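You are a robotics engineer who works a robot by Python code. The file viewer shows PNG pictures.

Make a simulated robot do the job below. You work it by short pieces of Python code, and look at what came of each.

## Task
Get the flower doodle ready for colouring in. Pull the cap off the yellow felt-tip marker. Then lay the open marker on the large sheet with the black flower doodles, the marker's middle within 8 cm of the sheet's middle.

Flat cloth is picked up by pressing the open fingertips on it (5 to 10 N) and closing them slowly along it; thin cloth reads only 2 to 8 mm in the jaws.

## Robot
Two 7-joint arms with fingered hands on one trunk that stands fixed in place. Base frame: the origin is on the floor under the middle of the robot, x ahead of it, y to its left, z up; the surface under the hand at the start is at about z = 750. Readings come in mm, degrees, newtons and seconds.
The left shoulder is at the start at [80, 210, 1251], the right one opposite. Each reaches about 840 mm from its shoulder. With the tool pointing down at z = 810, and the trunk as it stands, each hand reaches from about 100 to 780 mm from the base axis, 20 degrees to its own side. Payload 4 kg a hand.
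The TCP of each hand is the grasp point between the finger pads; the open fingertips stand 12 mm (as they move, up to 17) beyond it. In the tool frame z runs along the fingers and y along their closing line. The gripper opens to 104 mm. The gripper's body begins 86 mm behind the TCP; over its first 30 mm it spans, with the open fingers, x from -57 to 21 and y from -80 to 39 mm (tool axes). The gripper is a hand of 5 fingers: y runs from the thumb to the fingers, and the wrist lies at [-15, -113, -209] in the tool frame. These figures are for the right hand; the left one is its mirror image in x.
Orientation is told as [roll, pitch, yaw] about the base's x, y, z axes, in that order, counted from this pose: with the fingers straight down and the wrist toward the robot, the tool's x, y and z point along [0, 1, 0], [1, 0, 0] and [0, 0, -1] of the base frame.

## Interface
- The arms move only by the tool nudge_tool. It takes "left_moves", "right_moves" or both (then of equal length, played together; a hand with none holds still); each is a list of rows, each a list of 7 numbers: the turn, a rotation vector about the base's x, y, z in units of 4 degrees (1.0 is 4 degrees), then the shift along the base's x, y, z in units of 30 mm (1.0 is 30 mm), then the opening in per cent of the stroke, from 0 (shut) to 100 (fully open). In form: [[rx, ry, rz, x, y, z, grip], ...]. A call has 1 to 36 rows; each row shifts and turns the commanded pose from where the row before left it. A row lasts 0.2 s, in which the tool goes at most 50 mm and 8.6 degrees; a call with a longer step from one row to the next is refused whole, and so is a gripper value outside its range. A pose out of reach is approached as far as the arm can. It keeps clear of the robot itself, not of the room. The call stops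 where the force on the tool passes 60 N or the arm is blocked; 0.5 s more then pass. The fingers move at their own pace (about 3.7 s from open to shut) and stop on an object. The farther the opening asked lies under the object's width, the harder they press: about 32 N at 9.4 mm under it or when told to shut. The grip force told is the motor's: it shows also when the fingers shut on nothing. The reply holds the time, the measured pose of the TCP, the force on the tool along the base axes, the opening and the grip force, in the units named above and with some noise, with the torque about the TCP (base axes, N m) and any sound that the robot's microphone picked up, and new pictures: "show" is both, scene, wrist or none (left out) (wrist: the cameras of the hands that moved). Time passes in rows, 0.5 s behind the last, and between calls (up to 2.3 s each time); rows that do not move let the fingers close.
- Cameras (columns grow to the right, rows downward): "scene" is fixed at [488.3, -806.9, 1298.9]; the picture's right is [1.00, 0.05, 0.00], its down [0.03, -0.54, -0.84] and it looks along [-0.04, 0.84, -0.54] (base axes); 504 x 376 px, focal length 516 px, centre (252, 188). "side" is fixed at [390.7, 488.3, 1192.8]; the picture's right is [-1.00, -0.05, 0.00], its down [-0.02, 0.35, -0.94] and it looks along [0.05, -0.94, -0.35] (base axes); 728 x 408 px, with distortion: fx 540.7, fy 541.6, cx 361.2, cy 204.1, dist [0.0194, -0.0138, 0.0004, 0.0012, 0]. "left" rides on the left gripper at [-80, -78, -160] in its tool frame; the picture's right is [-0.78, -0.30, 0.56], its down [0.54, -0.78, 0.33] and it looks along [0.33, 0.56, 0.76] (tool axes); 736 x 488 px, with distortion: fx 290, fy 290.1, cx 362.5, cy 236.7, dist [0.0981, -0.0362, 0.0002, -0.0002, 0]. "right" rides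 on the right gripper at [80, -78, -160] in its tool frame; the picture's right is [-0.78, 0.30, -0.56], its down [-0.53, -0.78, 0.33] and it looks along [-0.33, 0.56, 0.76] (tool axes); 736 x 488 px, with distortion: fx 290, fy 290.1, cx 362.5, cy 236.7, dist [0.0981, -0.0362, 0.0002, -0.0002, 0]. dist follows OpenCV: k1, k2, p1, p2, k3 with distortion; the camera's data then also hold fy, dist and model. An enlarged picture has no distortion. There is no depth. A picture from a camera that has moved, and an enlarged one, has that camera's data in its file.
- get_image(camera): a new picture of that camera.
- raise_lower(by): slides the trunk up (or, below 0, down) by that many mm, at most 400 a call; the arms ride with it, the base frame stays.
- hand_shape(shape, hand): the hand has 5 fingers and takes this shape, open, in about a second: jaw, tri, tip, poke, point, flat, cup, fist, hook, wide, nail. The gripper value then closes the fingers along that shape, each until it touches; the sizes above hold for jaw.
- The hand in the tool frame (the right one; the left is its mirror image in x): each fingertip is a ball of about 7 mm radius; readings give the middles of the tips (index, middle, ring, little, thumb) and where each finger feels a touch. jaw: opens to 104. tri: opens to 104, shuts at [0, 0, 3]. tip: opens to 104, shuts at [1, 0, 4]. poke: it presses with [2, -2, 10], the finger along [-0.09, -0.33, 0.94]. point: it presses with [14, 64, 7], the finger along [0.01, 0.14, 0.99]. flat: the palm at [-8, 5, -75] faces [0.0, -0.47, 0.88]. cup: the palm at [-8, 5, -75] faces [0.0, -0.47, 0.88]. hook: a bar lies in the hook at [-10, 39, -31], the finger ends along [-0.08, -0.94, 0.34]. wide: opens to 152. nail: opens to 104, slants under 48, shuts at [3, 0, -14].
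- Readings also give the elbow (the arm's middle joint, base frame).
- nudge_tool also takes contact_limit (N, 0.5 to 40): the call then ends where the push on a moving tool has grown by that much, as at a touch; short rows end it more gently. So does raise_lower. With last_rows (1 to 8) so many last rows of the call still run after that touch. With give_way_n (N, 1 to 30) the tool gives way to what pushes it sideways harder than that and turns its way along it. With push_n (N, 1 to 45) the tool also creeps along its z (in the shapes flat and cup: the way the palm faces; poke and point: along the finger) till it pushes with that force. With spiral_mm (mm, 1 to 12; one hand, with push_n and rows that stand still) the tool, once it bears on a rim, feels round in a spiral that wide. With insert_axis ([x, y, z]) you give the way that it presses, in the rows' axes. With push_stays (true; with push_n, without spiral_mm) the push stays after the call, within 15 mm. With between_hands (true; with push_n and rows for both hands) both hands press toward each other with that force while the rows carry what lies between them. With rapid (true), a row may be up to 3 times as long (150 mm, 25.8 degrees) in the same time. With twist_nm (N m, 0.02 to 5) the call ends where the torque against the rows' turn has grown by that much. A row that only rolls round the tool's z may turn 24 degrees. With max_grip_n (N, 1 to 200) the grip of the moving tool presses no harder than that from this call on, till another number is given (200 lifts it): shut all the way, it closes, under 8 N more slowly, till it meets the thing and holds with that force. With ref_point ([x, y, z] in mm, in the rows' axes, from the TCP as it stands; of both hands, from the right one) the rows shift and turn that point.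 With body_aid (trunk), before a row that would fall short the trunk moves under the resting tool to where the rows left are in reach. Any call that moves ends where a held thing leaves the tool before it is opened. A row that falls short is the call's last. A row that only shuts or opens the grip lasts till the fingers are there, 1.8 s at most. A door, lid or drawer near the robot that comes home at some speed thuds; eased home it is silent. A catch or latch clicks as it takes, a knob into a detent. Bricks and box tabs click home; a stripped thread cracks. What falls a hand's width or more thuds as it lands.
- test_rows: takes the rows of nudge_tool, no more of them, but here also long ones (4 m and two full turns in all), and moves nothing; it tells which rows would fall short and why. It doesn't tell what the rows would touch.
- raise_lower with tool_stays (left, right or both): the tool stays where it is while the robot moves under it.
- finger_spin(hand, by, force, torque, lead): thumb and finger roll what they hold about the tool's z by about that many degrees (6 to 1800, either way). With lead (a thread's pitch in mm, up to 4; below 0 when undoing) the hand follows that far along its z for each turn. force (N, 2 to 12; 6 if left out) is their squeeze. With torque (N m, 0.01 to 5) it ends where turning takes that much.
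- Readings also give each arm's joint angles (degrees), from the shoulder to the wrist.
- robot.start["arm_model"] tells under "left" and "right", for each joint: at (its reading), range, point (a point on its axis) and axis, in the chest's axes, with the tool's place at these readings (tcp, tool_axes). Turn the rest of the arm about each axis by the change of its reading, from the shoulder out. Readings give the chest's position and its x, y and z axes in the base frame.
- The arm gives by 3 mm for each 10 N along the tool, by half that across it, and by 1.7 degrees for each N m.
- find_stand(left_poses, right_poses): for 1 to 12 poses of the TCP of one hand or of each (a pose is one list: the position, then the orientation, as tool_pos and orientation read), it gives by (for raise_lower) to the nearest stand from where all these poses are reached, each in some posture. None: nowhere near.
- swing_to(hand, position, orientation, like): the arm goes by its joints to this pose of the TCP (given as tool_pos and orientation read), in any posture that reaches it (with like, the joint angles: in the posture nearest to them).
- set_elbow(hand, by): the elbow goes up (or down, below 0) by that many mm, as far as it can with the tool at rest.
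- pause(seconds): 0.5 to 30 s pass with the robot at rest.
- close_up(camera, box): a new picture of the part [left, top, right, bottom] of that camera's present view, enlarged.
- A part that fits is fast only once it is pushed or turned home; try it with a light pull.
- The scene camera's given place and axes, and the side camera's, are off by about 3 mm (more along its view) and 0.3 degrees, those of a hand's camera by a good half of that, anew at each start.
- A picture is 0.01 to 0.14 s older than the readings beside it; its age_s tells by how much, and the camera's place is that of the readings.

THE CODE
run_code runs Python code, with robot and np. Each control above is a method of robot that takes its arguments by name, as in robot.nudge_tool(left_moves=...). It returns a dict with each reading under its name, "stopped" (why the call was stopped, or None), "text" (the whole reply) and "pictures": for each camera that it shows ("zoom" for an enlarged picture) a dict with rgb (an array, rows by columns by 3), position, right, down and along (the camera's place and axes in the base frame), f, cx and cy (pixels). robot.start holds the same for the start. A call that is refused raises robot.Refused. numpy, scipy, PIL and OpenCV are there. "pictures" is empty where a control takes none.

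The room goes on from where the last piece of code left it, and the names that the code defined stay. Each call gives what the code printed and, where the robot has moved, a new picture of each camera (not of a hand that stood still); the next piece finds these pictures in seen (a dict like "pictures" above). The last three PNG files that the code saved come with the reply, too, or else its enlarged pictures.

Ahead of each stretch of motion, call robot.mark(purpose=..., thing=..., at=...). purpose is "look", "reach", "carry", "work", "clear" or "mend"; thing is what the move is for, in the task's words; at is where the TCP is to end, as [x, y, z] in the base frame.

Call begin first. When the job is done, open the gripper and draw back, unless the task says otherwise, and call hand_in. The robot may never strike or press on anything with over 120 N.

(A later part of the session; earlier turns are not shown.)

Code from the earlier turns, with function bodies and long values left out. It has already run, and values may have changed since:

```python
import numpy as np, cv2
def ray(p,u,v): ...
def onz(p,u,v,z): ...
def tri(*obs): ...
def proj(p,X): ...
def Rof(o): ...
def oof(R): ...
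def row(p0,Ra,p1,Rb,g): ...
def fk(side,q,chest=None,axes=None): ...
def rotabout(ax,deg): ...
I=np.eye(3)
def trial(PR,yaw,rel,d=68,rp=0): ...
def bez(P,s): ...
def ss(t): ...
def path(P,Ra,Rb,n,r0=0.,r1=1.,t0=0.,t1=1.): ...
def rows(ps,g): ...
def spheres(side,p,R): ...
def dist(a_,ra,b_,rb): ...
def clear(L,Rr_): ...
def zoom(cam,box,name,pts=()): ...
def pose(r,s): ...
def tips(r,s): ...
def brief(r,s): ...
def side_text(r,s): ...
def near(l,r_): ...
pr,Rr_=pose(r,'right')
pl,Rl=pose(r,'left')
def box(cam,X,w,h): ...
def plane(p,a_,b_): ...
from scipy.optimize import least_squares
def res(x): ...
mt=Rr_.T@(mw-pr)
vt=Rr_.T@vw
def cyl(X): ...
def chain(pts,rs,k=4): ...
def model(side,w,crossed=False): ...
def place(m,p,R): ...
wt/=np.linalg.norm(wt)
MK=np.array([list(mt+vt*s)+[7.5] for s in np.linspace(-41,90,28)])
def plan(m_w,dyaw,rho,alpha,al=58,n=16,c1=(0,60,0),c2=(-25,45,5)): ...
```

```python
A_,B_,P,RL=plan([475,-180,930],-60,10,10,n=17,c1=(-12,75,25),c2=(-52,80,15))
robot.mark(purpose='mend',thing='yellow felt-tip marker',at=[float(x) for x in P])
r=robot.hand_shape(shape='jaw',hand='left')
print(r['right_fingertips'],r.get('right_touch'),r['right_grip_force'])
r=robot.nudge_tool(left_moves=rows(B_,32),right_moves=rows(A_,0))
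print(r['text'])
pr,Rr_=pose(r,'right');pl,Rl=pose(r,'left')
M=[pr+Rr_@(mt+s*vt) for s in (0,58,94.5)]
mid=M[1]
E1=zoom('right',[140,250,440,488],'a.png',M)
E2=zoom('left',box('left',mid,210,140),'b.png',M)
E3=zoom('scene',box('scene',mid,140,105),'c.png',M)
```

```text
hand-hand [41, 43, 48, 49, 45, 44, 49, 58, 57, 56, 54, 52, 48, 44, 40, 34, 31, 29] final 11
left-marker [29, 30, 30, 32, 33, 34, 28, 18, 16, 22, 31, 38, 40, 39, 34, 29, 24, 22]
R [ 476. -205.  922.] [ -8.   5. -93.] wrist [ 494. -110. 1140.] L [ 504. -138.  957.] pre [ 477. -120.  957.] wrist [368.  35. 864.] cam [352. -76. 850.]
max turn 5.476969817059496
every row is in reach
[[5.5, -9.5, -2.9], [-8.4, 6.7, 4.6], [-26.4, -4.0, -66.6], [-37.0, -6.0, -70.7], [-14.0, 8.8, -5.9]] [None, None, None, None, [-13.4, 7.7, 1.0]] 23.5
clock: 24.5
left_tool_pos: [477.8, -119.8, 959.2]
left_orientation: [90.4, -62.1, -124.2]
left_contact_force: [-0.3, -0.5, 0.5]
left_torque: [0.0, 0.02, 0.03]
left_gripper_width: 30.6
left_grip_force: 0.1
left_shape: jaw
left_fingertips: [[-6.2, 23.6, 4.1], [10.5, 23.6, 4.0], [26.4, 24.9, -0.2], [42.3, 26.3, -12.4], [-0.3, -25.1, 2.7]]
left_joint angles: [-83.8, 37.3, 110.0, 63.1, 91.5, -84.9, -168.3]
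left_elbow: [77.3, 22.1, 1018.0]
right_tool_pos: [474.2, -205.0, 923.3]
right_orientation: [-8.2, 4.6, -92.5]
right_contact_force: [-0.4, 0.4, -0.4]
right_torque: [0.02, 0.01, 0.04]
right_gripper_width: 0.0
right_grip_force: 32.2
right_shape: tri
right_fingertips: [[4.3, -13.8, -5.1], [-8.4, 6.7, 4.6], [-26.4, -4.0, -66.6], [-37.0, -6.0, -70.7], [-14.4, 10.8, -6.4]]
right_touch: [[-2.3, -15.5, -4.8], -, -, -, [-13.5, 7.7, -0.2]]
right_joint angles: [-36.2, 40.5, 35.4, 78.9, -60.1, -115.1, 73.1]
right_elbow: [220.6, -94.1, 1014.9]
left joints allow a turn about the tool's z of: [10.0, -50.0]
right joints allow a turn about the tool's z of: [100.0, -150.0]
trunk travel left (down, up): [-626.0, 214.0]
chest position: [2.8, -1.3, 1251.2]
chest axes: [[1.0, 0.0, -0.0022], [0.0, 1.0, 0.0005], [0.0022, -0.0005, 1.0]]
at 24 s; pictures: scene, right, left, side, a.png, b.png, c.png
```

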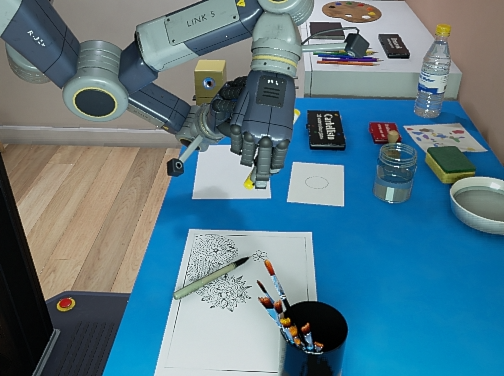

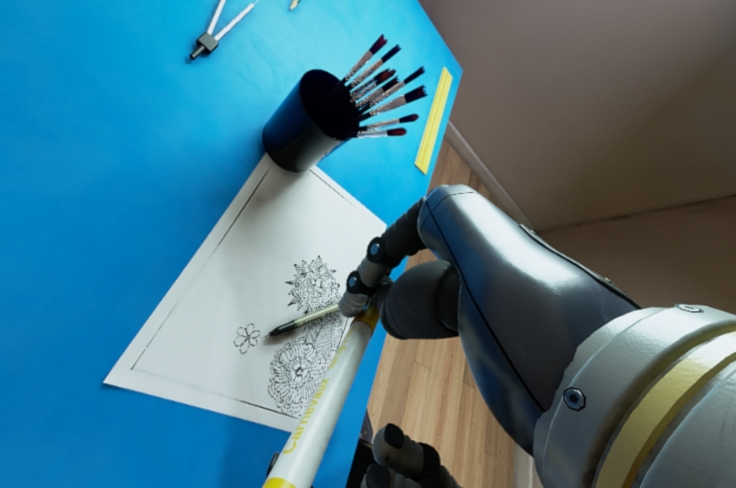

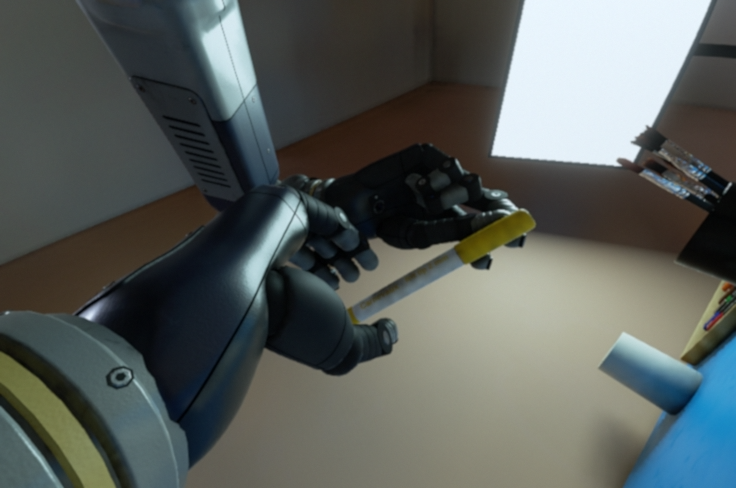

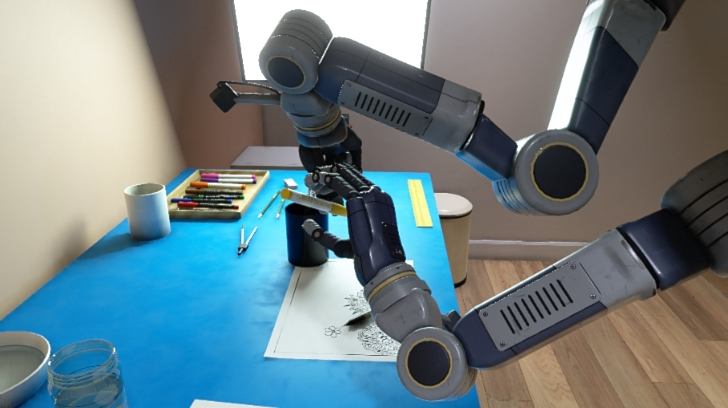

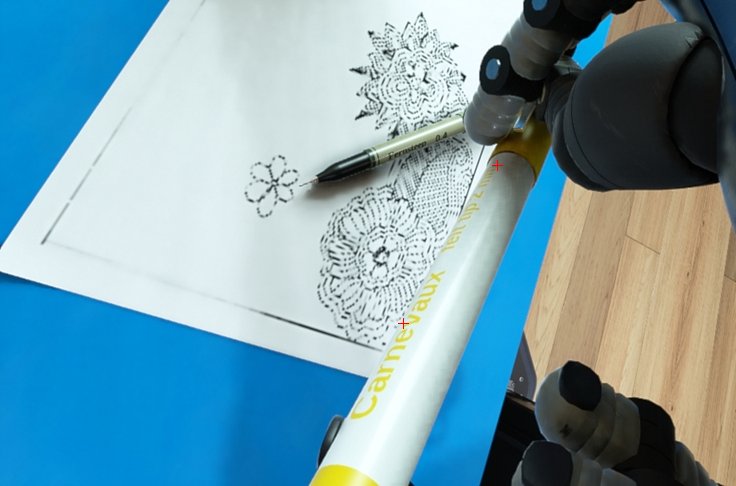

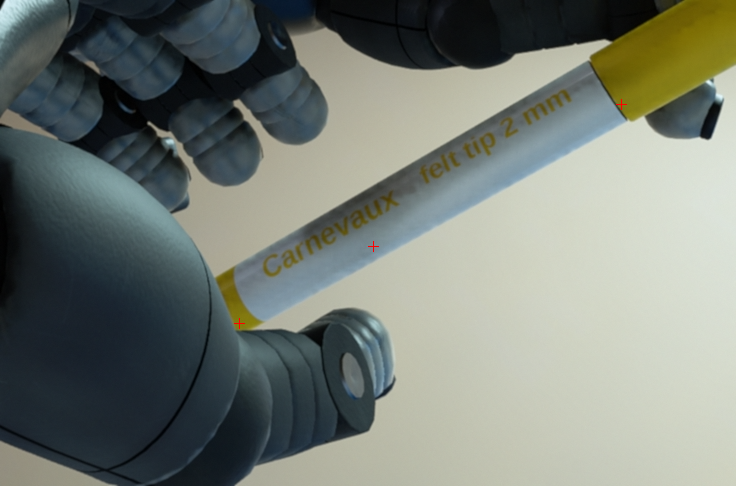

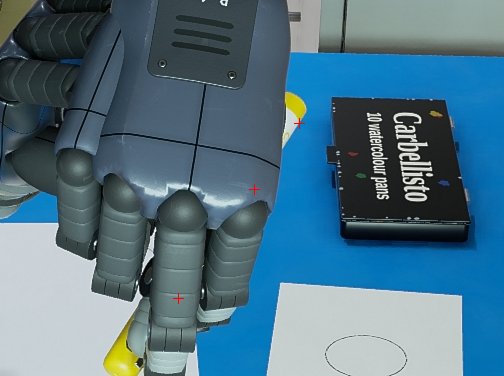

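```python
E4=zoom('side',[265,165,385,255],'a.png',M)
def fit(sil,obs,m0,v0):
    def res(x):
        m=x[:3];v=x[3:6]/np.linalg.norm(x[3:6]);t=m+94.5*v;o_=[]
        for o,n_ in sil: o_+=[abs((m-o)@n_)-6.95,abs((t-o)@n_)-6.95]
        for al,ob,w in obs:
            o,d=ray(*ob);o_+=list(w*np.cross(m+al*v-o,d))
        return o_+[np.linalg.norm(x[3:6])-1]
    s_=least_squares(res,list(m0)+list(v0));print(np.round(s_.fun,1));return s_.x[:3],s_.x[3:6]/np.linalg.norm(s_.x[3:6])
m0=tri((E1,513,172),(E2,610,90));t0=tri((E1,343,492),(E2,248,294));print(m0,t0)
v0=(t0[0]-m0[0])/np.linalg.norm(t0[0]-m0[0])
sil=[plane(E1,(491,160),(319,468)),plane(E1,(536,180),(403,484)),plane(E2,(589,61),(234,267)),plane(E2,(627,120),(263,321))]
mw,vw=fit(sil,[(0,(E1,513,172),.7),(0,(E2,610,90),.7),(94.5,(seen['side'],284.5,194),.3)],m0[0],v0)
print(mw,vw,'in left',Rl.T@(mw-pl),Rl.T@vw,'grasp pt',Rl.T@(mw+58*vw-pl))
for al in (54,58,62):
    P=mw+al*vw
    print(al,round(dist(*place(model('left',31),P,Rl),*place(model('right',0,True),pr,Rr_))))
P=mw+58*vw
print(robot.test_rows(left_moves=rows(path([pl,P],Rl,Rl,6),30))['text'])
```

```text
(array([ 470.1, -179.5,  933.7]), [0.6, 0.6]) (array([ 513.3, -115.1,  975.2]), [0.3, 0.3])
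[-0.3 -0.7  0.1 -0.6 -0.7 -0.7 -0.3 -0.4 -0.4  0.3  0.2 -0.1  0.1  0.4
 -0.9  0.  -0.6 -0. ]
[ 469.52406659 -179.33157592  933.11072666] [0.47266047 0.74790701 0.46607638] in left [-60.01771021   2.15954837  26.19848471] [ 0.99974558 -0.00186651 -0.02247887] grasp pt [-2.03246681  2.05129108 24.89471029]
54 10
58 13
62 14
every row is in reach
left fingertips at the last pose, as now bent (base frame): [[491.0, -150.0, 977.0], [499.0, -138.0, 985.0], [503.0, -124.0, 994.0], [500.0, -107.0, 1002.0], [506.0, -127.0, 937.0]]
at 24 s; pictures: scene, side, a.png
```

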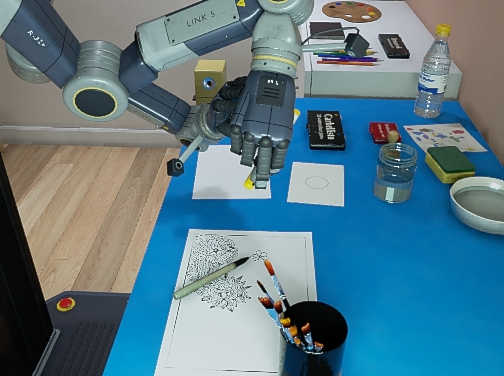

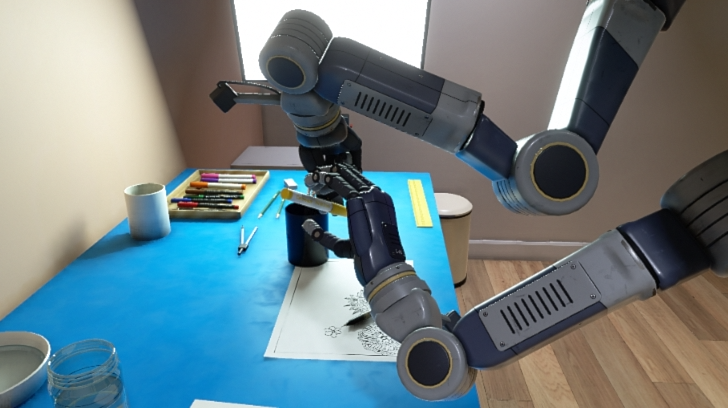

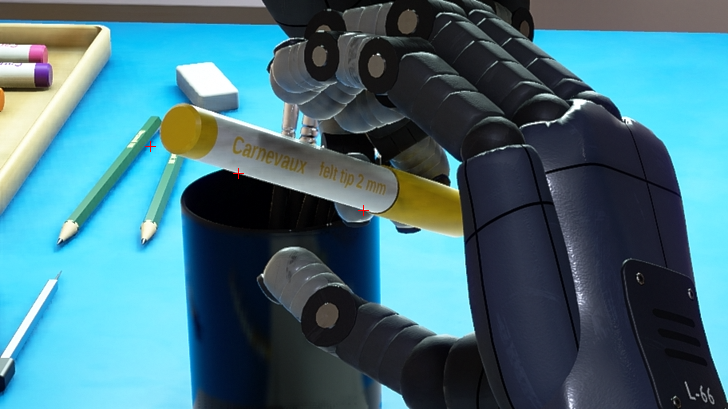

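```python
P=pl+Rl@np.array([-2,2.5,24.5])
robot.mark(purpose='mend',thing='yellow felt-tip marker',at=[float(x) for x in P])
r=robot.nudge_tool(left_moves=rows(path([pl,P],Rl,Rl,6),32)+[[0]*6+[32],[0]*7],max_grip_n=8)
print(r['text'])
pr,Rr_=pose(r,'right');pl,Rl=pose(r,'left');print(P,pl)
M=[pl+Rl@np.array([s,0,0]) for s in (-58,0,36.5)]
E1=zoom('right',[140,250,440,488],'a.png',M)
E2=zoom('left',[300,190,540,370],'b.png',M)
E4=zoom('side',[265,165,385,255],'c.png',M)
```

```text
clock: 27.6
left_tool_pos: [496.6, -135.2, 959.3]
left_orientation: [90.1, -62.1, -124.3]
left_contact_force: [-0.3, -0.3, 0.0]
left_mean force: [-0.19, -0.24, -0.1]
left_torque: [0.02, -0.05, 0.0]
left_gripper_width: 3.4
left_grip_force: 7.9
left_shape: jaw
left_fingertips: [[-6.0, 9.1, 4.8], [11.6, 10.5, 4.0], [28.3, 9.0, 1.0], [42.9, 6.6, -12.4], [-0.5, -13.1, 3.4]]
left_touch: [[-5.9, 5.4, 5.7], [11.3, 5.4, 4.0], [27.5, 3.6, 0.8], -, [0.3, -7.9, 4.0]]
left_joint angles: [-78.1, 38.7, 105.2, 58.0, 89.6, -83.6, -170.5]
left_elbow: [100.4, 17.1, 1019.6]
right_tool_pos: [474.4, -205.4, 923.7]
right_orientation: [-8.2, 4.6, -92.5]
right_contact_force: [0.0, 0.1, 1.1]
right_mean force: [0.14, 0.17, 0.12]
right_torque: [-0.04, 0.07, 0.0]
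right_gripper_width: 0.0
right_grip_force: 32.3
right_shape: tri
right_fingertips: [[4.2, -12.5, -3.3], [-7.5, 7.1, 5.0], [-26.4, -4.0, -66.6], [-37.0, -6.0, -70.7], [-14.4, 10.8, -6.4]]
right_touch: [[-2.1, -15.2, -6.1], -, -, -, [-12.8, 8.8, 0.5]]
right_joint angles: [-36.1, 40.6, 35.3, 78.9, -60.2, -115.2, 73.0]
right_elbow: [221.8, -95.4, 1012.7]
left joints allow a turn about the tool's z of: [0.0, -30.0]
trunk travel left (down, up): [-626.0, 214.0]
chest position: [2.9, -1.3, 1251.2]
chest axes: [[1.0, 0.0, -0.0023], [0.0, 1.0, 0.0005], [0.0023, -0.0005, 1.0]]
[ 496.50847829 -135.88292802  960.55361238] [ 496.6 -135.2  959.3]
at 28 s; pictures: scene, left, side, a.png, b.png, c.png
```

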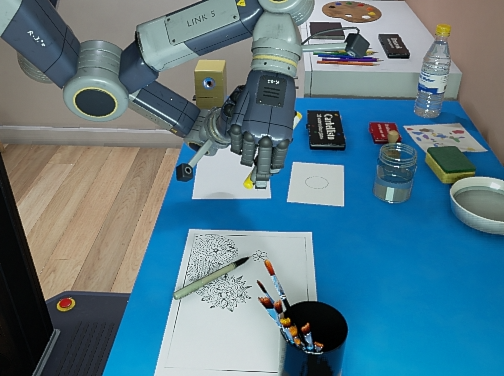

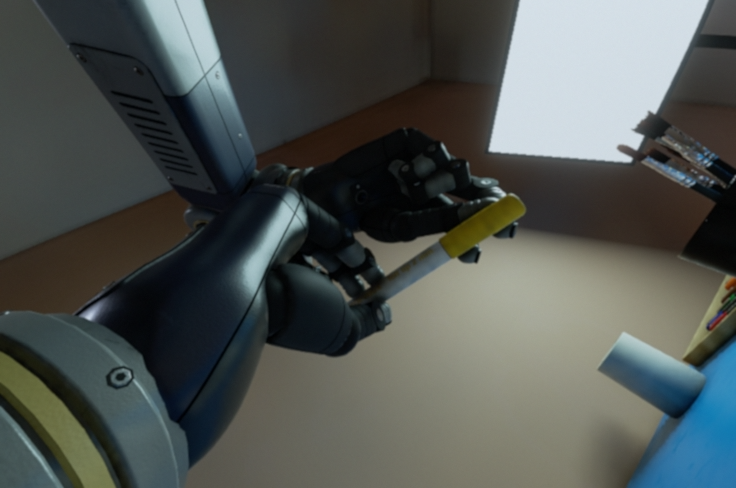

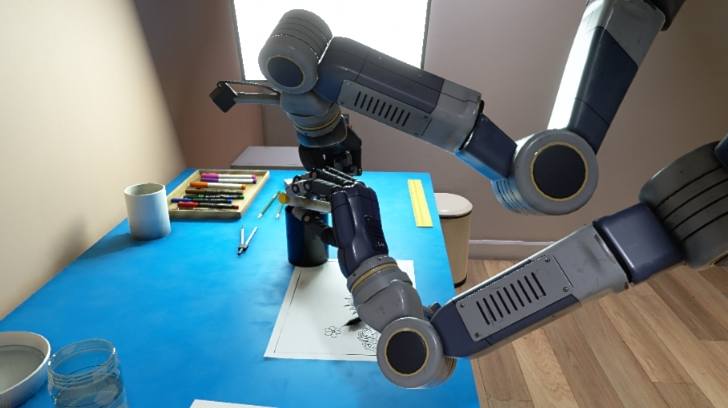

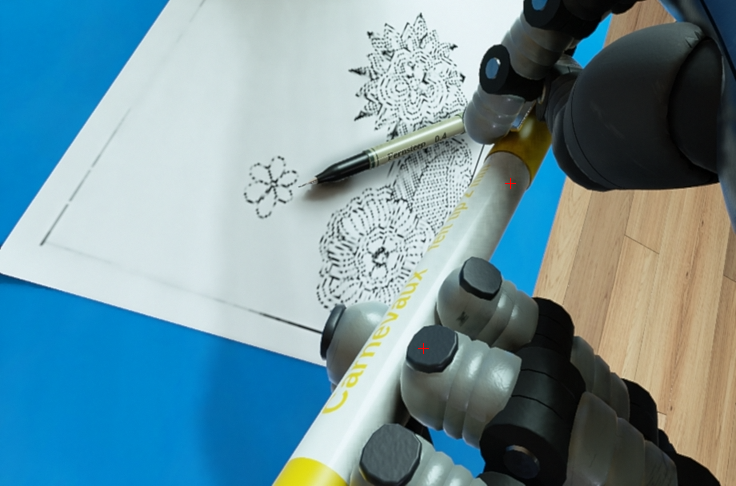

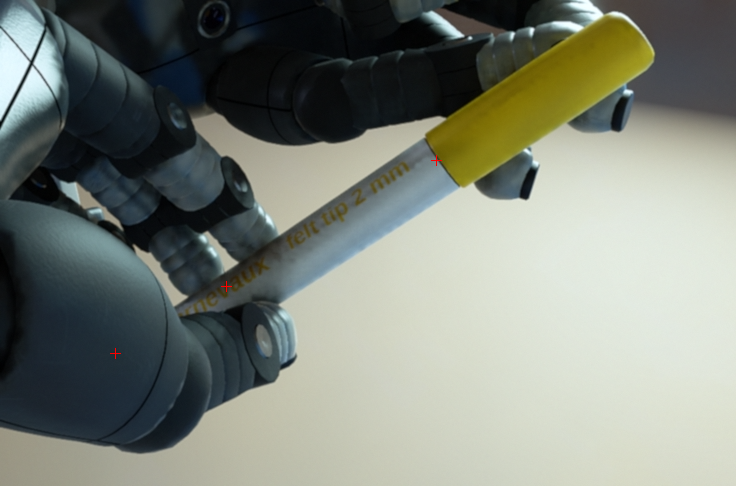

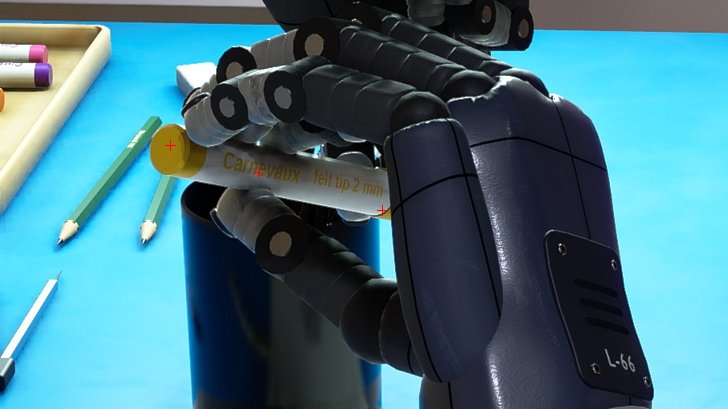

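```python
sil=[plane(E1,(484,160),(291,457)),plane(E1,(529,182),(350,484)),plane(E2,(425,138),(280,236)),plane(E2,(459,188),(285,302)),plane(E4,(310,155),(385,168)),plane(E4,(192,181),(378,216))]
mw,vw=fit(sil,[(0,(E1,506,172),.7),(0,(E2,443,162),.7),(94.5,(E4,169,151),.3)],mw,vw)
print('in left',Rl.T@(mw-pl),Rl.T@vw,'grasp pt',Rl.T@(mw+58*vw-pl))
T=list(tips(r,'left'))+list(tips(r,'right')[[0,1,4]])
F1=zoom('right',[230,360,410,488],'a.png',T)
F2=zoom('left',[330,245,430,345],'b.png',T)
F3=zoom('left',[420,170,540,280],'c.png',T)
```

```text
[-0.8  2.8  0.3 -6.8 -1.6 -3.4  1.   3.   1.4  0.4 -1.2 -2.5  1.3  0.
 -1.   1.2  0.8 -0.9 -0.6 -0.1 -0.2 -0. ]
in left [-55.71775357   3.40322959   6.81654071] [ 0.99310858 -0.07399299 -0.09088671] grasp pt [ 1.88254383 -0.88836394  1.54511155]
at 28 s; pictures: a.png, b.png, c.png
```

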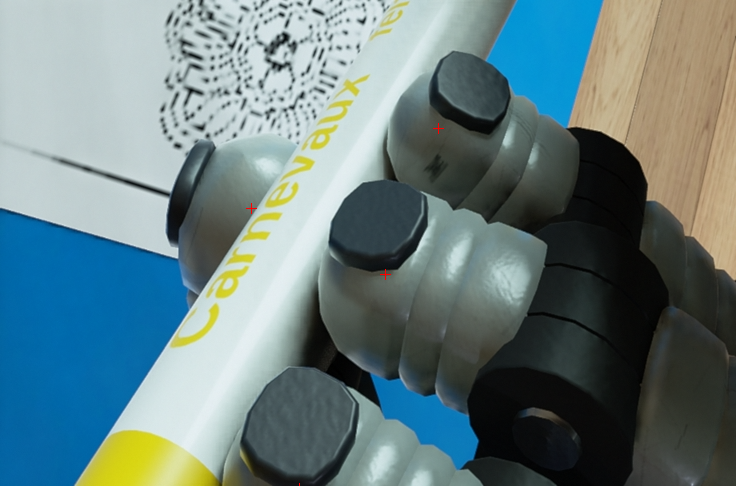

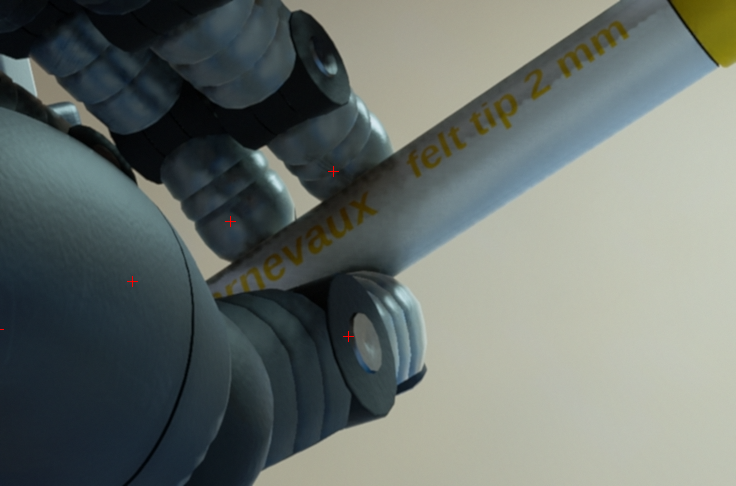

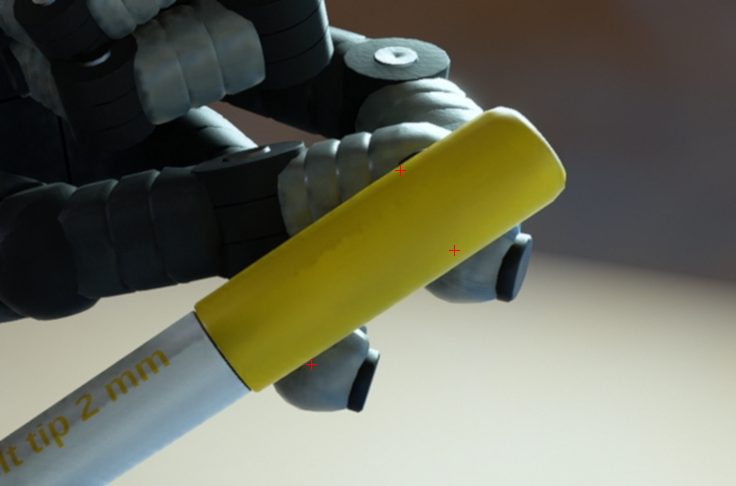

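```python
def midplane(p,e1,e2):
    o,n1=plane(p,*e1);_,n2=plane(p,*e2)
    if n1@n2<0:n2=-n2
    n_=n1+n2;return o,n_/np.linalg.norm(n_)
def fit2(pls,obs,m0,v0):
    def res(x):
        m=x[:3];v=x[3:6]/np.linalg.norm(x[3:6]);o_=[]
        for (o,n_),w in pls: o_+=[w*((m+10*v-o)@n_),w*((m+70*v-o)@n_)]
        for al,ob,w in obs:
            o,d=ray(*ob);o_+=list(w*np.cross(m+al*v-o,d))
        return o_+[np.linalg.norm(x[3:6])-1]
    s_=least_squares(res,list(m0)+list(v0));print(np.round(s_.fun,1));return s_.x[:3],s_.x[3:6]/np.linalg.norm(s_.x[3:6])
pls=[(midplane(F1,((110,433),(410,0)),((220,484),(515,0))),1),(midplane(F2,((205,281),(640,0)),((395,277),(719,67))),1)]
mw,vw=fit2(pls,[(0,(E1,506,172),.5),(0,(F3,222,351),.7),(94.5,(E4,169,151),.3)],pl-58*Rl[:,0],Rl[:,0])
print('in left',Rl.T@(mw-pl),Rl.T@vw,'grasp pt',Rl.T@(mw+58*vw-pl))
print('in right',Rr_.T@(mw-pr),Rr_.T@vw)
```

```text
[-0.7  0.2 -0.4 -0.2 -0.4 -0.4  0.4 -0.3 -0.1  0.3 -0.5  0.2 -0.7 -0. ]
in left [-59.14955037  -0.65390125   1.30552157] [ 0.99913942 -0.03239741  0.02590042] grasp pt [-1.19946415 -2.53295113  2.80774612]
in right [ -7.74223455 -26.69815276  -4.15928615] [ 0.43498099 -0.78342972 -0.44387996]
at 28 s; pictures: none, as the robot has not moved
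```

```python
r=robot.pause(seconds=2)
for s in ('left','right'): print(r[s+'_fingertips'],r.get(s+'_touch'),r[s+'_grip_force'],r[s+'_gripper_width'],r.get(s+'_mean force'))
T=list(tips(r,'left'))+list(tips(r,'right')[[0,1,4]])
G1=zoom('right',[230,360,410,488],'a.png',T)
G2=zoom('left',[330,245,430,345],'b.png',T)
```

```text
[[-6.3, 10.9, 5.8], [11.6, 10.5, 4.0], [27.3, 9.4, 0.3], [42.9, 6.6, -12.4], [-0.5, -13.1, 3.4]] [[-7.2, 6.0, 5.5], [11.2, 5.0, 4.1], [26.3, 4.2, 0.6], None, [-0.1, -7.3, 3.5]] 8.1 4.1 [-0.5, -0.6, 0.04]
[[4.2, -12.5, -3.3], [-7.5, 7.1, 5.0], [-26.4, -4.0, -66.6], [-37.0, -6.0, -70.7], [-14.4, 10.8, -6.4]] [[-2.2, -15.0, -4.1], None, None, None, [-12.7, 8.9, 0.2]] 32.1 0.0 [0.44, 0.7, 0.42]
at 30 s; pictures: scene, side, a.png, b.png
```

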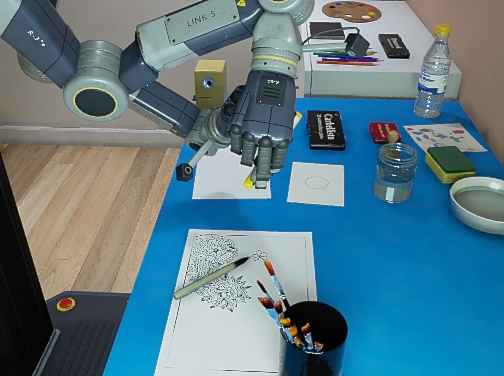

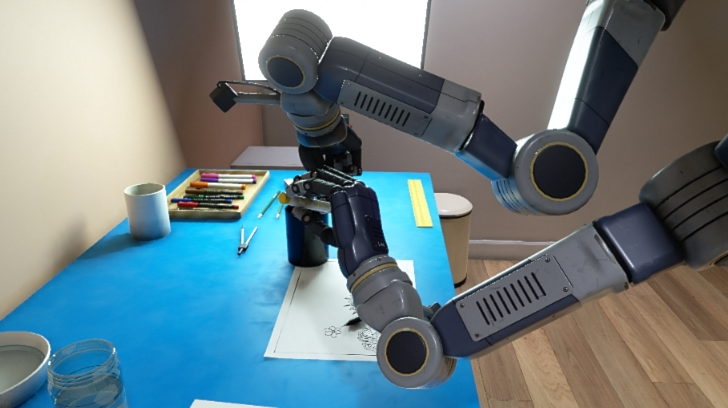

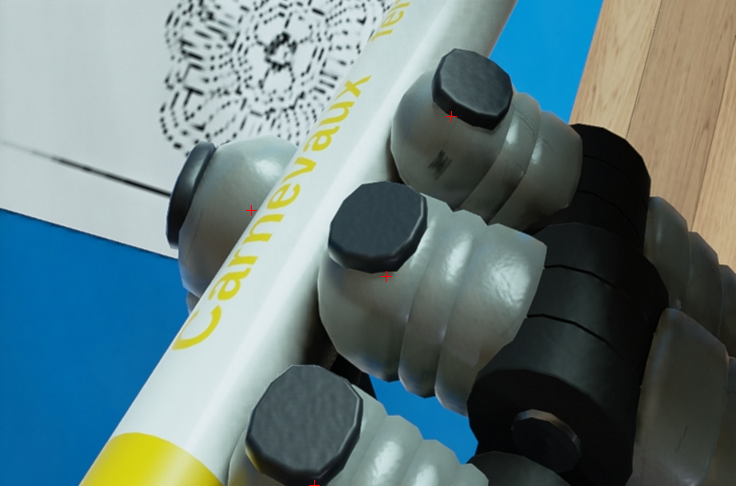

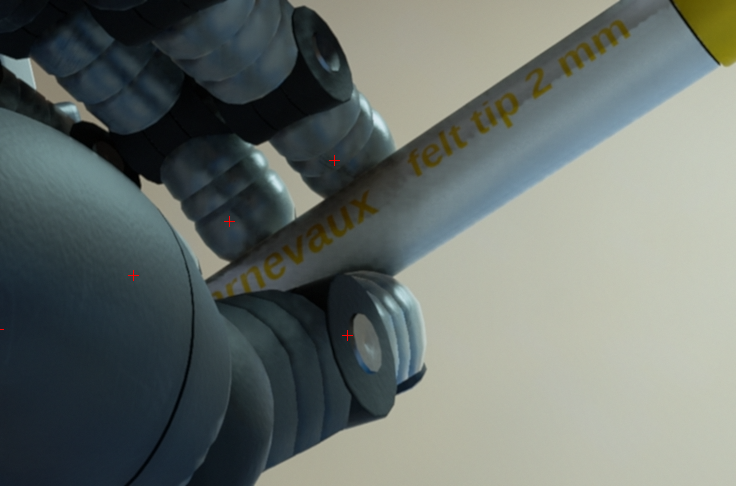

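```python
r=robot.nudge_tool(left_moves=[[0]*7]*3,max_grip_n=13)
def fing(r):
    for s in ('left','right'): print(s,r[s+'_fingertips'],r.get(s+'_touch'),'gf',r[s+'_grip_force'],'w',r[s+'_gripper_width'],'F',r[s+'_contact_force'],r.get(s+'_mean force'),'T',r[s+'_torque'])
    print('stopped',r['stopped'])
fing(r)
G1=zoom('right',[230,360,410,488],'a.png',T)
G2=zoom('left',[330,245,430,345],'b.png',T)
```

```text
left [[-6.8, 10.3, 4.4], [9.8, 9.9, 2.9], [27.6, 7.7, 0.6], [42.9, 6.6, -12.4], [-0.5, -13.1, 3.4]] [[-6.9, 6.3, 5.3], [10.1, 4.8, 3.3], [27.7, 3.9, 0.7], None, [-0.4, -8.2, 2.5]] gf 12.7 w 3.8 F [-0.7, 0.4, -0.5] [-0.05, -0.7, 0.13] T [0.01, -0.02, 0.02]
right [[4.2, -12.5, -3.3], [-7.5, 7.1, 5.0], [-26.4, -4.0, -66.6], [-37.0, -6.0, -70.7], [-14.4, 10.8, -6.4]] [[-2.6, -14.5, -5.3], None, None, None, [-13.3, 9.0, 0.2]] gf 31.4 w 0.0 F [-0.1, 0.3, 0.5] [0.57, 0.78, 0.51] T [-0.01, 0.05, 0.0]
stopped None
at 30 s; pictures: scene, side, a.png, b.png
```

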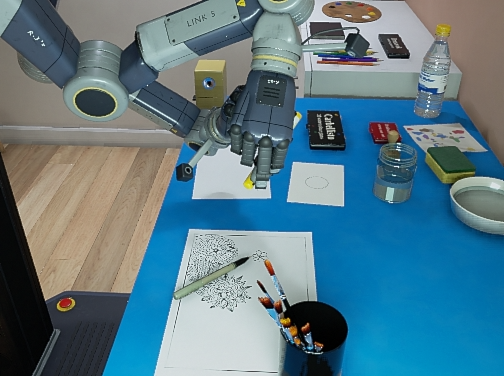

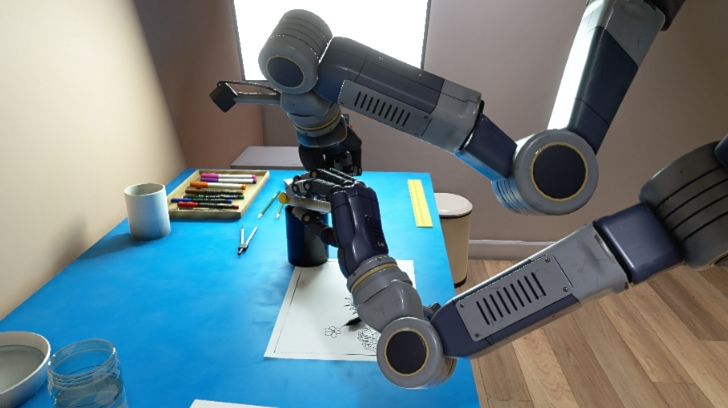

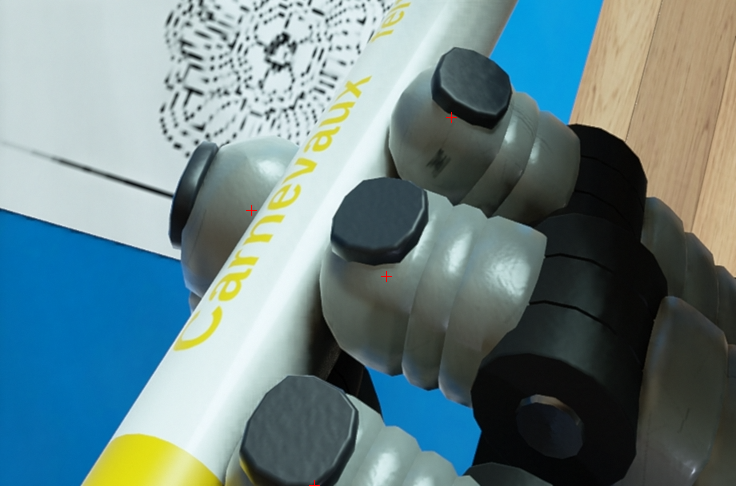

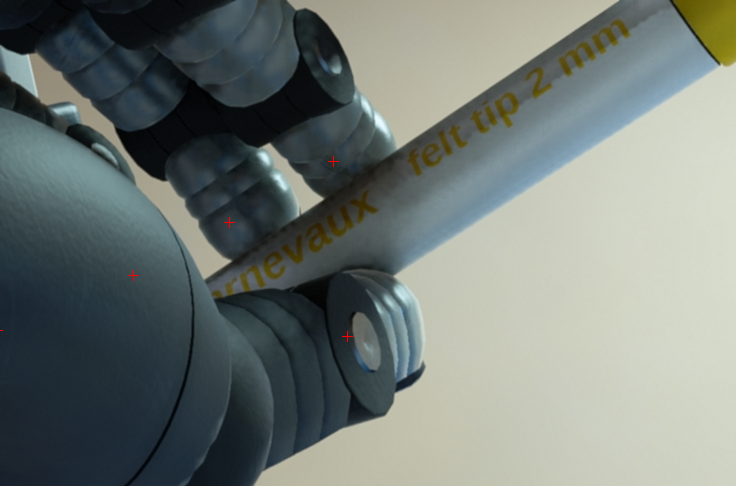

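```python
pr,Rr_=pose(r,'right');pl,Rl=pose(r,'left')
e_=Rr_@np.array([.55,.55,-.63]);print(e_)
st=[0,1,2,3,4,6,7,5,2];gs=[4,4,4,4,8,14,20,26,32]
rw=[[0,0,0]+list(e_*s/30)+[g] for s,g in zip(st,gs)]
print(robot.test_rows(right_moves=rw)['text'])
robot.mark(purpose='mend',thing='cap of the yellow felt-tip marker',at=[float(x) for x in pr+e_*30])
r=robot.nudge_tool(right_moves=rw,contact_limit=3)
print(r['text'])
G1=zoom('right',[140,250,440,488],'a.png')
G2=zoom('left',[300,160,580,370],'b.png')
G3=zoom('left',[330,245,430,345],'c.png',T)
```

```text
[ 0.60780919 -0.61904733  0.49924783]
every row is in reach
right fingertips at the last pose, as now bent (base frame): [[498.0, -211.0, 942.0], [485.0, -230.0, 933.0], [477.0, -224.0, 1006.0], [467.0, -223.0, 1013.0], [480.0, -235.0, 944.0]]
clock: 31.4
left_tool_pos: [498.9, -132.4, 959.0]
left_orientation: [90.4, -61.9, -124.0]
left_contact_force: [3.4, 5.1, 0.1]
left_torque: [0.16, -0.16, 0.05]
left_gripper_width: 3.0
left_grip_force: 12.8
left_shape: jaw
left_fingertips: [[-6.4, 5.8, 3.6], [9.8, 9.9, 2.9], [26.9, 12.9, 1.8], [42.9, 6.6, -12.4], [3.6, -15.1, 4.5]]
left_touch: [[-4.0, 0.4, 5.6], [11.8, 3.4, 4.4], [28.4, 7.5, 2.1], -, [2.7, -10.2, 4.8]]
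left_joint angles: [-77.6, 38.6, 105.1, 58.2, 89.7, -83.6, -170.6]
left_elbow: [103.2, 17.3, 1020.7]
right_tool_pos: [474.0, -207.3, 922.8]
right_orientation: [-8.4, 4.4, -92.5]
right_contact_force: [-3.8, -3.4, -0.6]
right_torque: [-0.09, 0.05, 0.09]
right_gripper_width: 5.8
right_grip_force: 0.0
right_shape: tri
right_fingertips: [[8.7, 9.3, 4.2], [-8.6, 8.8, 3.6], [-24.7, -6.1, -57.6], [-35.3, -7.2, -62.0], [4.9, -12.4, 3.4]]
right_touch: [-, -, -, -, [6.2, -16.0, 11.2]]
right_joint angles: [-36.0, 40.2, 35.3, 79.3, -60.2, -115.1, 72.6]
right_elbow: [217.4, -94.5, 1012.8]
right joints allow a turn about the tool's z of: [100.0, -150.0]
trunk travel left (down, up): [-626.0, 214.0]
chest position: [2.9, -1.3, 1251.2]
chest axes: [[1.0, 0.0, -0.0023], [0.0, 1.0, 0.0005], [0.0023, -0.0005, 1.0]]
stopped in row 1 (right hand): the force on the tool changed by as much as was asked; the commanded pose now lies on the row's line, as far along as the tool got
at 31 s; pictures: scene, right, left, side, a.png, b.png, c.png
```

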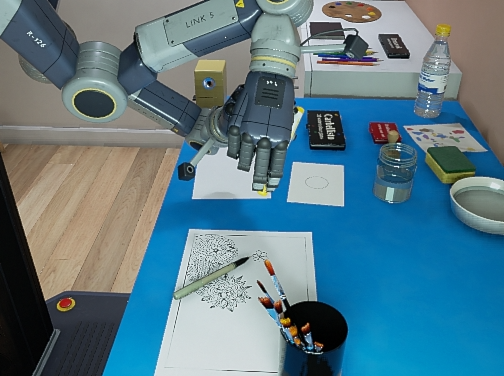

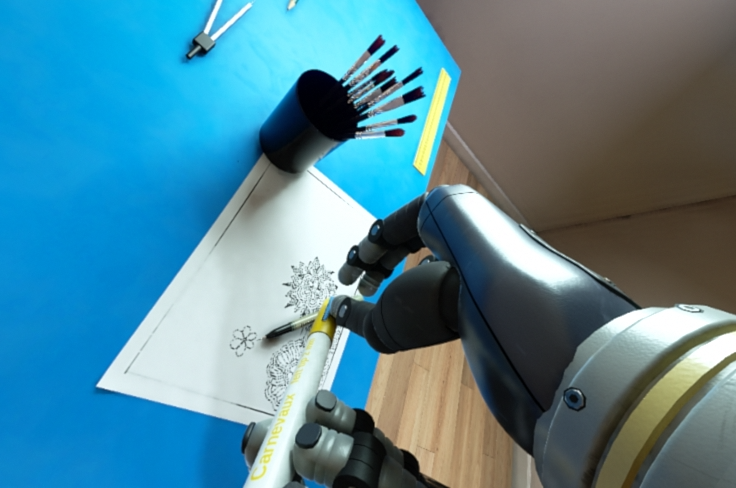

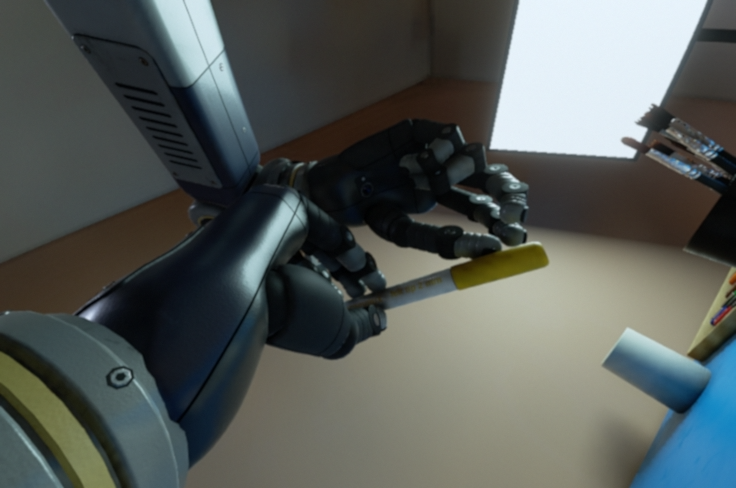

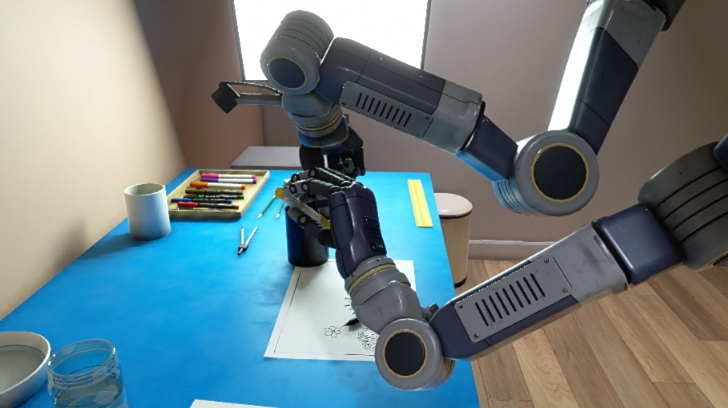

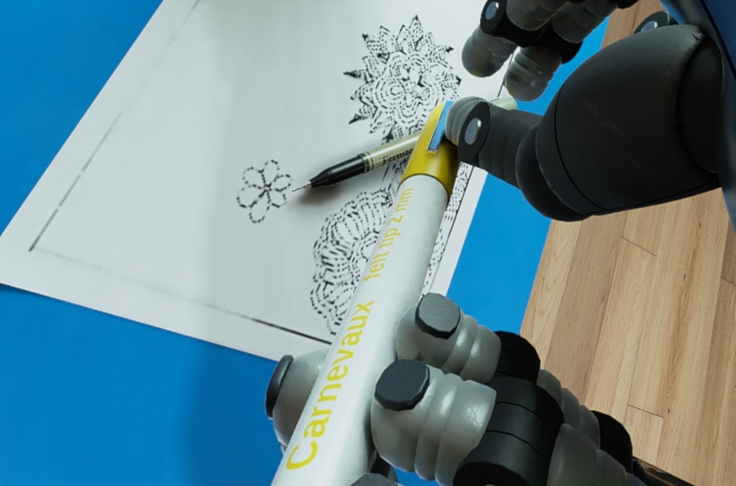

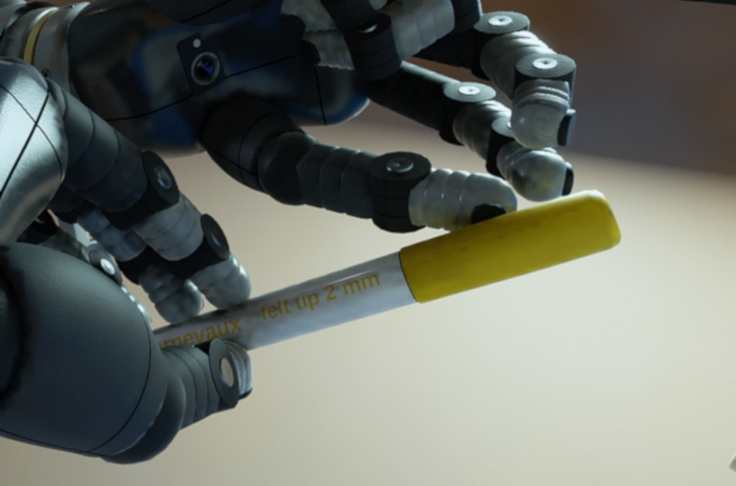

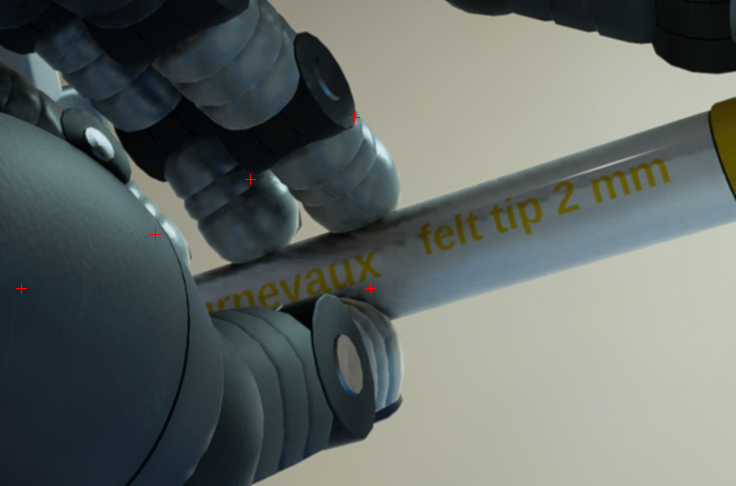

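```python
pr,Rr_=pose(r,'right')
e_=np.array([-.25,-.6,.76])
st=[2,3,4,5,6,6,5,3];gs=[4,4,4,4,4,10,16,22]
rw=[[0,0,0]+list(e_*s/30)+[g] for s,g in zip(st,gs)]
t=robot.test_rows(right_moves=rw)['text'];print(t)
assert t.startswith('every row')
robot.mark(purpose='mend',thing='cap of the yellow felt-tip marker',at=[float(x) for x in pr+e_*34])
r=robot.nudge_tool(right_moves=rw)
print(r['text'])
G1=zoom('right',[140,250,440,488],'a.png')
G2=zoom('left',[300,160,580,370],'b.png')
G3=zoom('left',[330,245,430,345],'c.png',tips(r,'left'))
```

```text
every row is in reach
right fingertips at the last pose, as now bent (base frame): [[474.0, -235.0, 943.0], [457.0, -234.0, 945.0], [450.0, -224.0, 1009.0], [440.0, -222.0, 1016.0], [471.0, -213.0, 946.0]]
clock: 33.5
left_tool_pos: [495.9, -134.1, 958.5]
left_orientation: [90.2, -62.2, -124.3]
left_contact_force: [-0.3, 0.6, 0.9]
left_torque: [0.02, 0.03, 0.0]
left_gripper_width: 3.3
left_grip_force: 13.3
left_shape: jaw
left_fingertips: [[-6.4, 12.4, 6.3], [11.2, 11.0, 3.9], [26.9, 6.0, -1.9], [42.9, 6.6, -12.4], [-3.3, -9.3, 3.1]]
left_touch: [[-8.1, 7.4, 6.1], [11.2, 5.9, 6.2], [28.6, 2.7, 4.6], -, [-1.7, -4.8, 5.4]]
left_joint angles: [-78.0, 38.7, 105.2, 58.2, 89.6, -83.6, -170.2]
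left_elbow: [100.6, 17.7, 1018.7]
right_tool_pos: [467.2, -225.5, 947.9]
right_orientation: [-8.2, 4.6, -92.5]
right_contact_force: [-1.2, -0.3, -0.7]
right_torque: [0.02, 0.01, 0.01]
right_gripper_width: 24.9
right_grip_force: 0.0
right_shape: tri
right_fingertips: [[9.6, 17.3, 4.6], [-7.4, 18.9, 3.9], [-24.8, -7.2, -55.1], [-35.3, -7.2, -62.0], [-0.3, -21.6, 2.9]]
right_joint angles: [-42.8, 46.5, 50.0, 84.1, -72.7, -109.8, 63.0]
right_elbow: [223.6, -58.0, 1036.3]
right joints allow a turn about the tool's z of: [110.0, -20.0]
trunk travel left (down, up): [-626.0, 214.0]
chest position: [2.9, -1.2, 1251.0]
chest axes: [[1.0, 0.0, -0.0022], [0.0, 1.0, 0.0004], [0.0022, -0.0004, 1.0]]
at 34 s; pictures: scene, right, side, a.png, b.png, c.png
```

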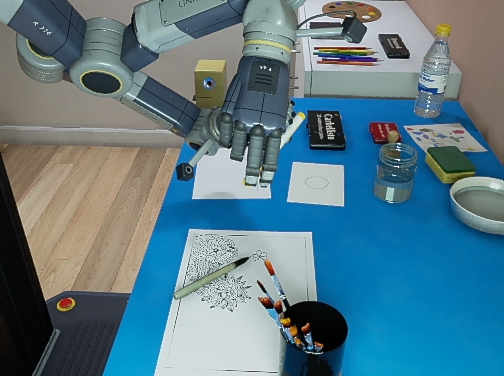

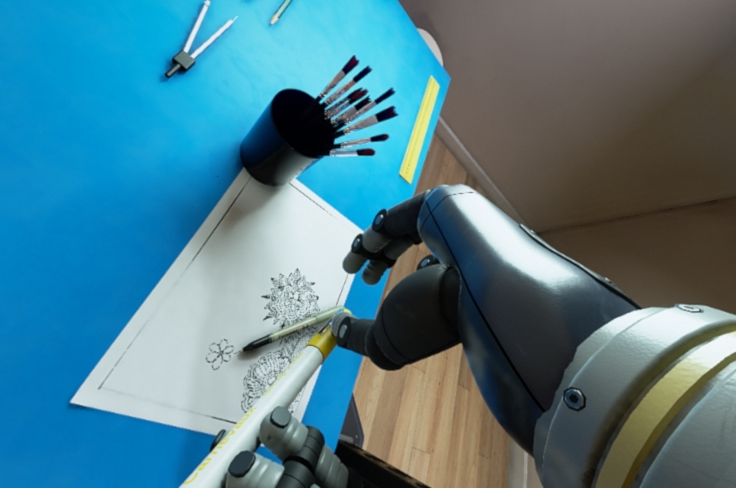

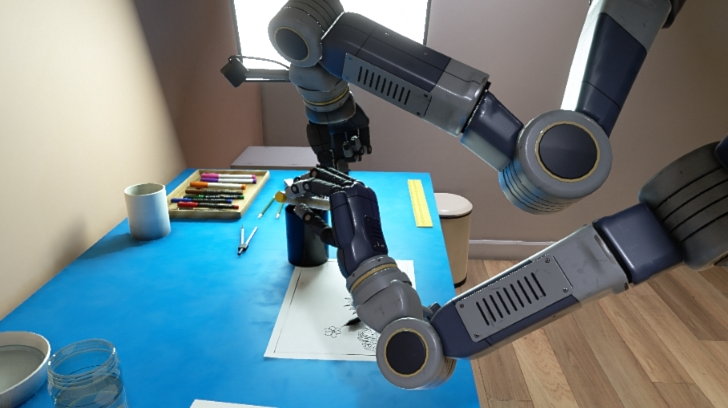

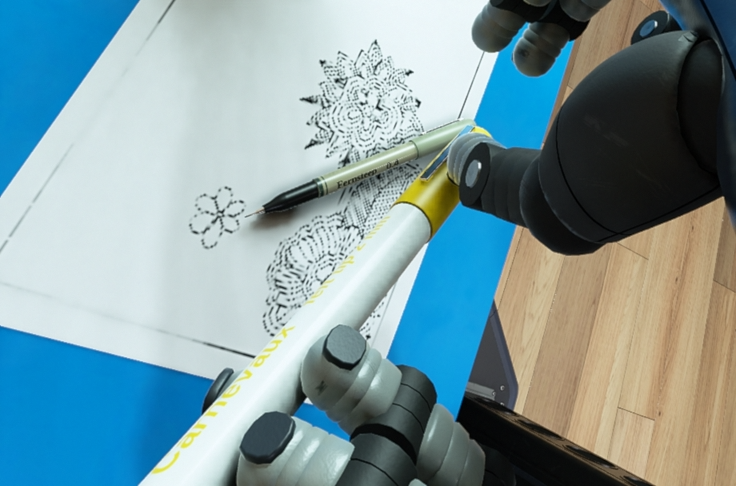

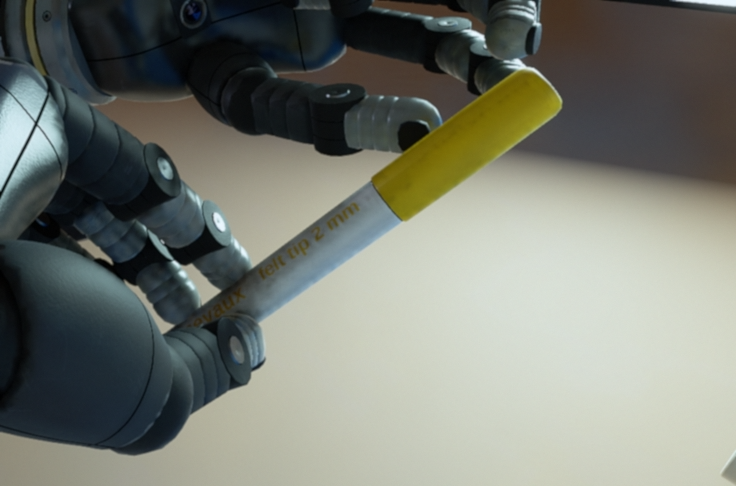

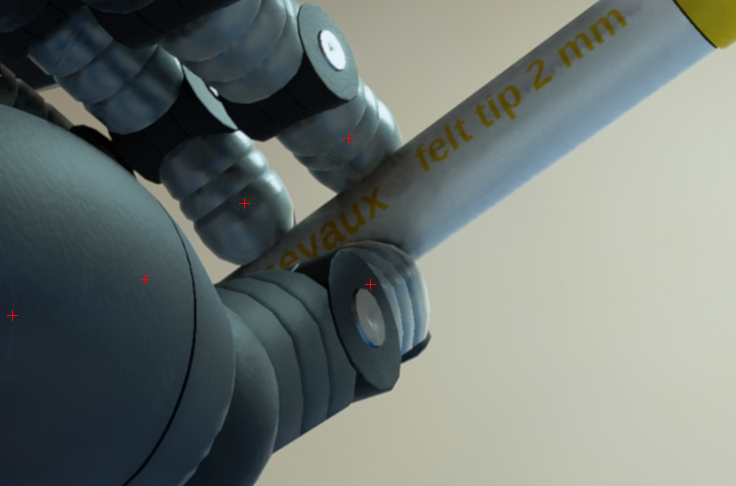

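```python
pr,Rr_=pose(r,'right');pl,Rl=pose(r,'left')
H3=zoom('left',[330,245,430,345],'a.png',tips(r,'left'))
H4=zoom('side',[255,160,375,250],'b.png',tips(r,'left'))
H5=zoom('scene',[220,95,340,195],'c.png',tips(r,'left'))
pls=[(midplane(G1,((393,205),(142,480)),((431,238),(352,330))),1),(midplane(G3,((215,285),(590,0)),((419,257),(718,48))),1)]
mw,vw=fit2(pls,[(0,(G1,412,222),.5),(0,(G2,387,201),.7),(94.5,(seen['side'],278,199),.3),(94.5,(seen['scene'],302,115),.2)],pl-58*Rl[:,0],Rl[:,0])
mL=Rl.T@(mw-pl);vL=Rl.T@vw
print('in left',mL,vL,'grasp pt',Rl.T@(mw+58*vw-pl))
print('in right',Rr_.T@(mw-pr),Rr_.T@vw,'world',mw,vw)
```

```text
[ 0.3 -0.2 -0.1 -0.2 -0.6  0.6  0.3 -0.1  0.3  0.5  0.1  0.3 -0.8  1.1
 -0.2 -0.3 -0. ]
in left [-56.39802866   4.0987697    6.3612184 ] [ 0.99623071 -0.07795476  0.03804507] grasp pt [ 1.38335252 -0.42260648  8.56783265]
in right [  5.1746536  -43.98835106  15.06121805] [ 0.46018226 -0.79102806 -0.40312144] world [ 472.13804868 -180.57123769  935.83292286] [0.54571284 0.73864394 0.3957305 ]
at 34 s; pictures: a.png, b.png, c.png
```

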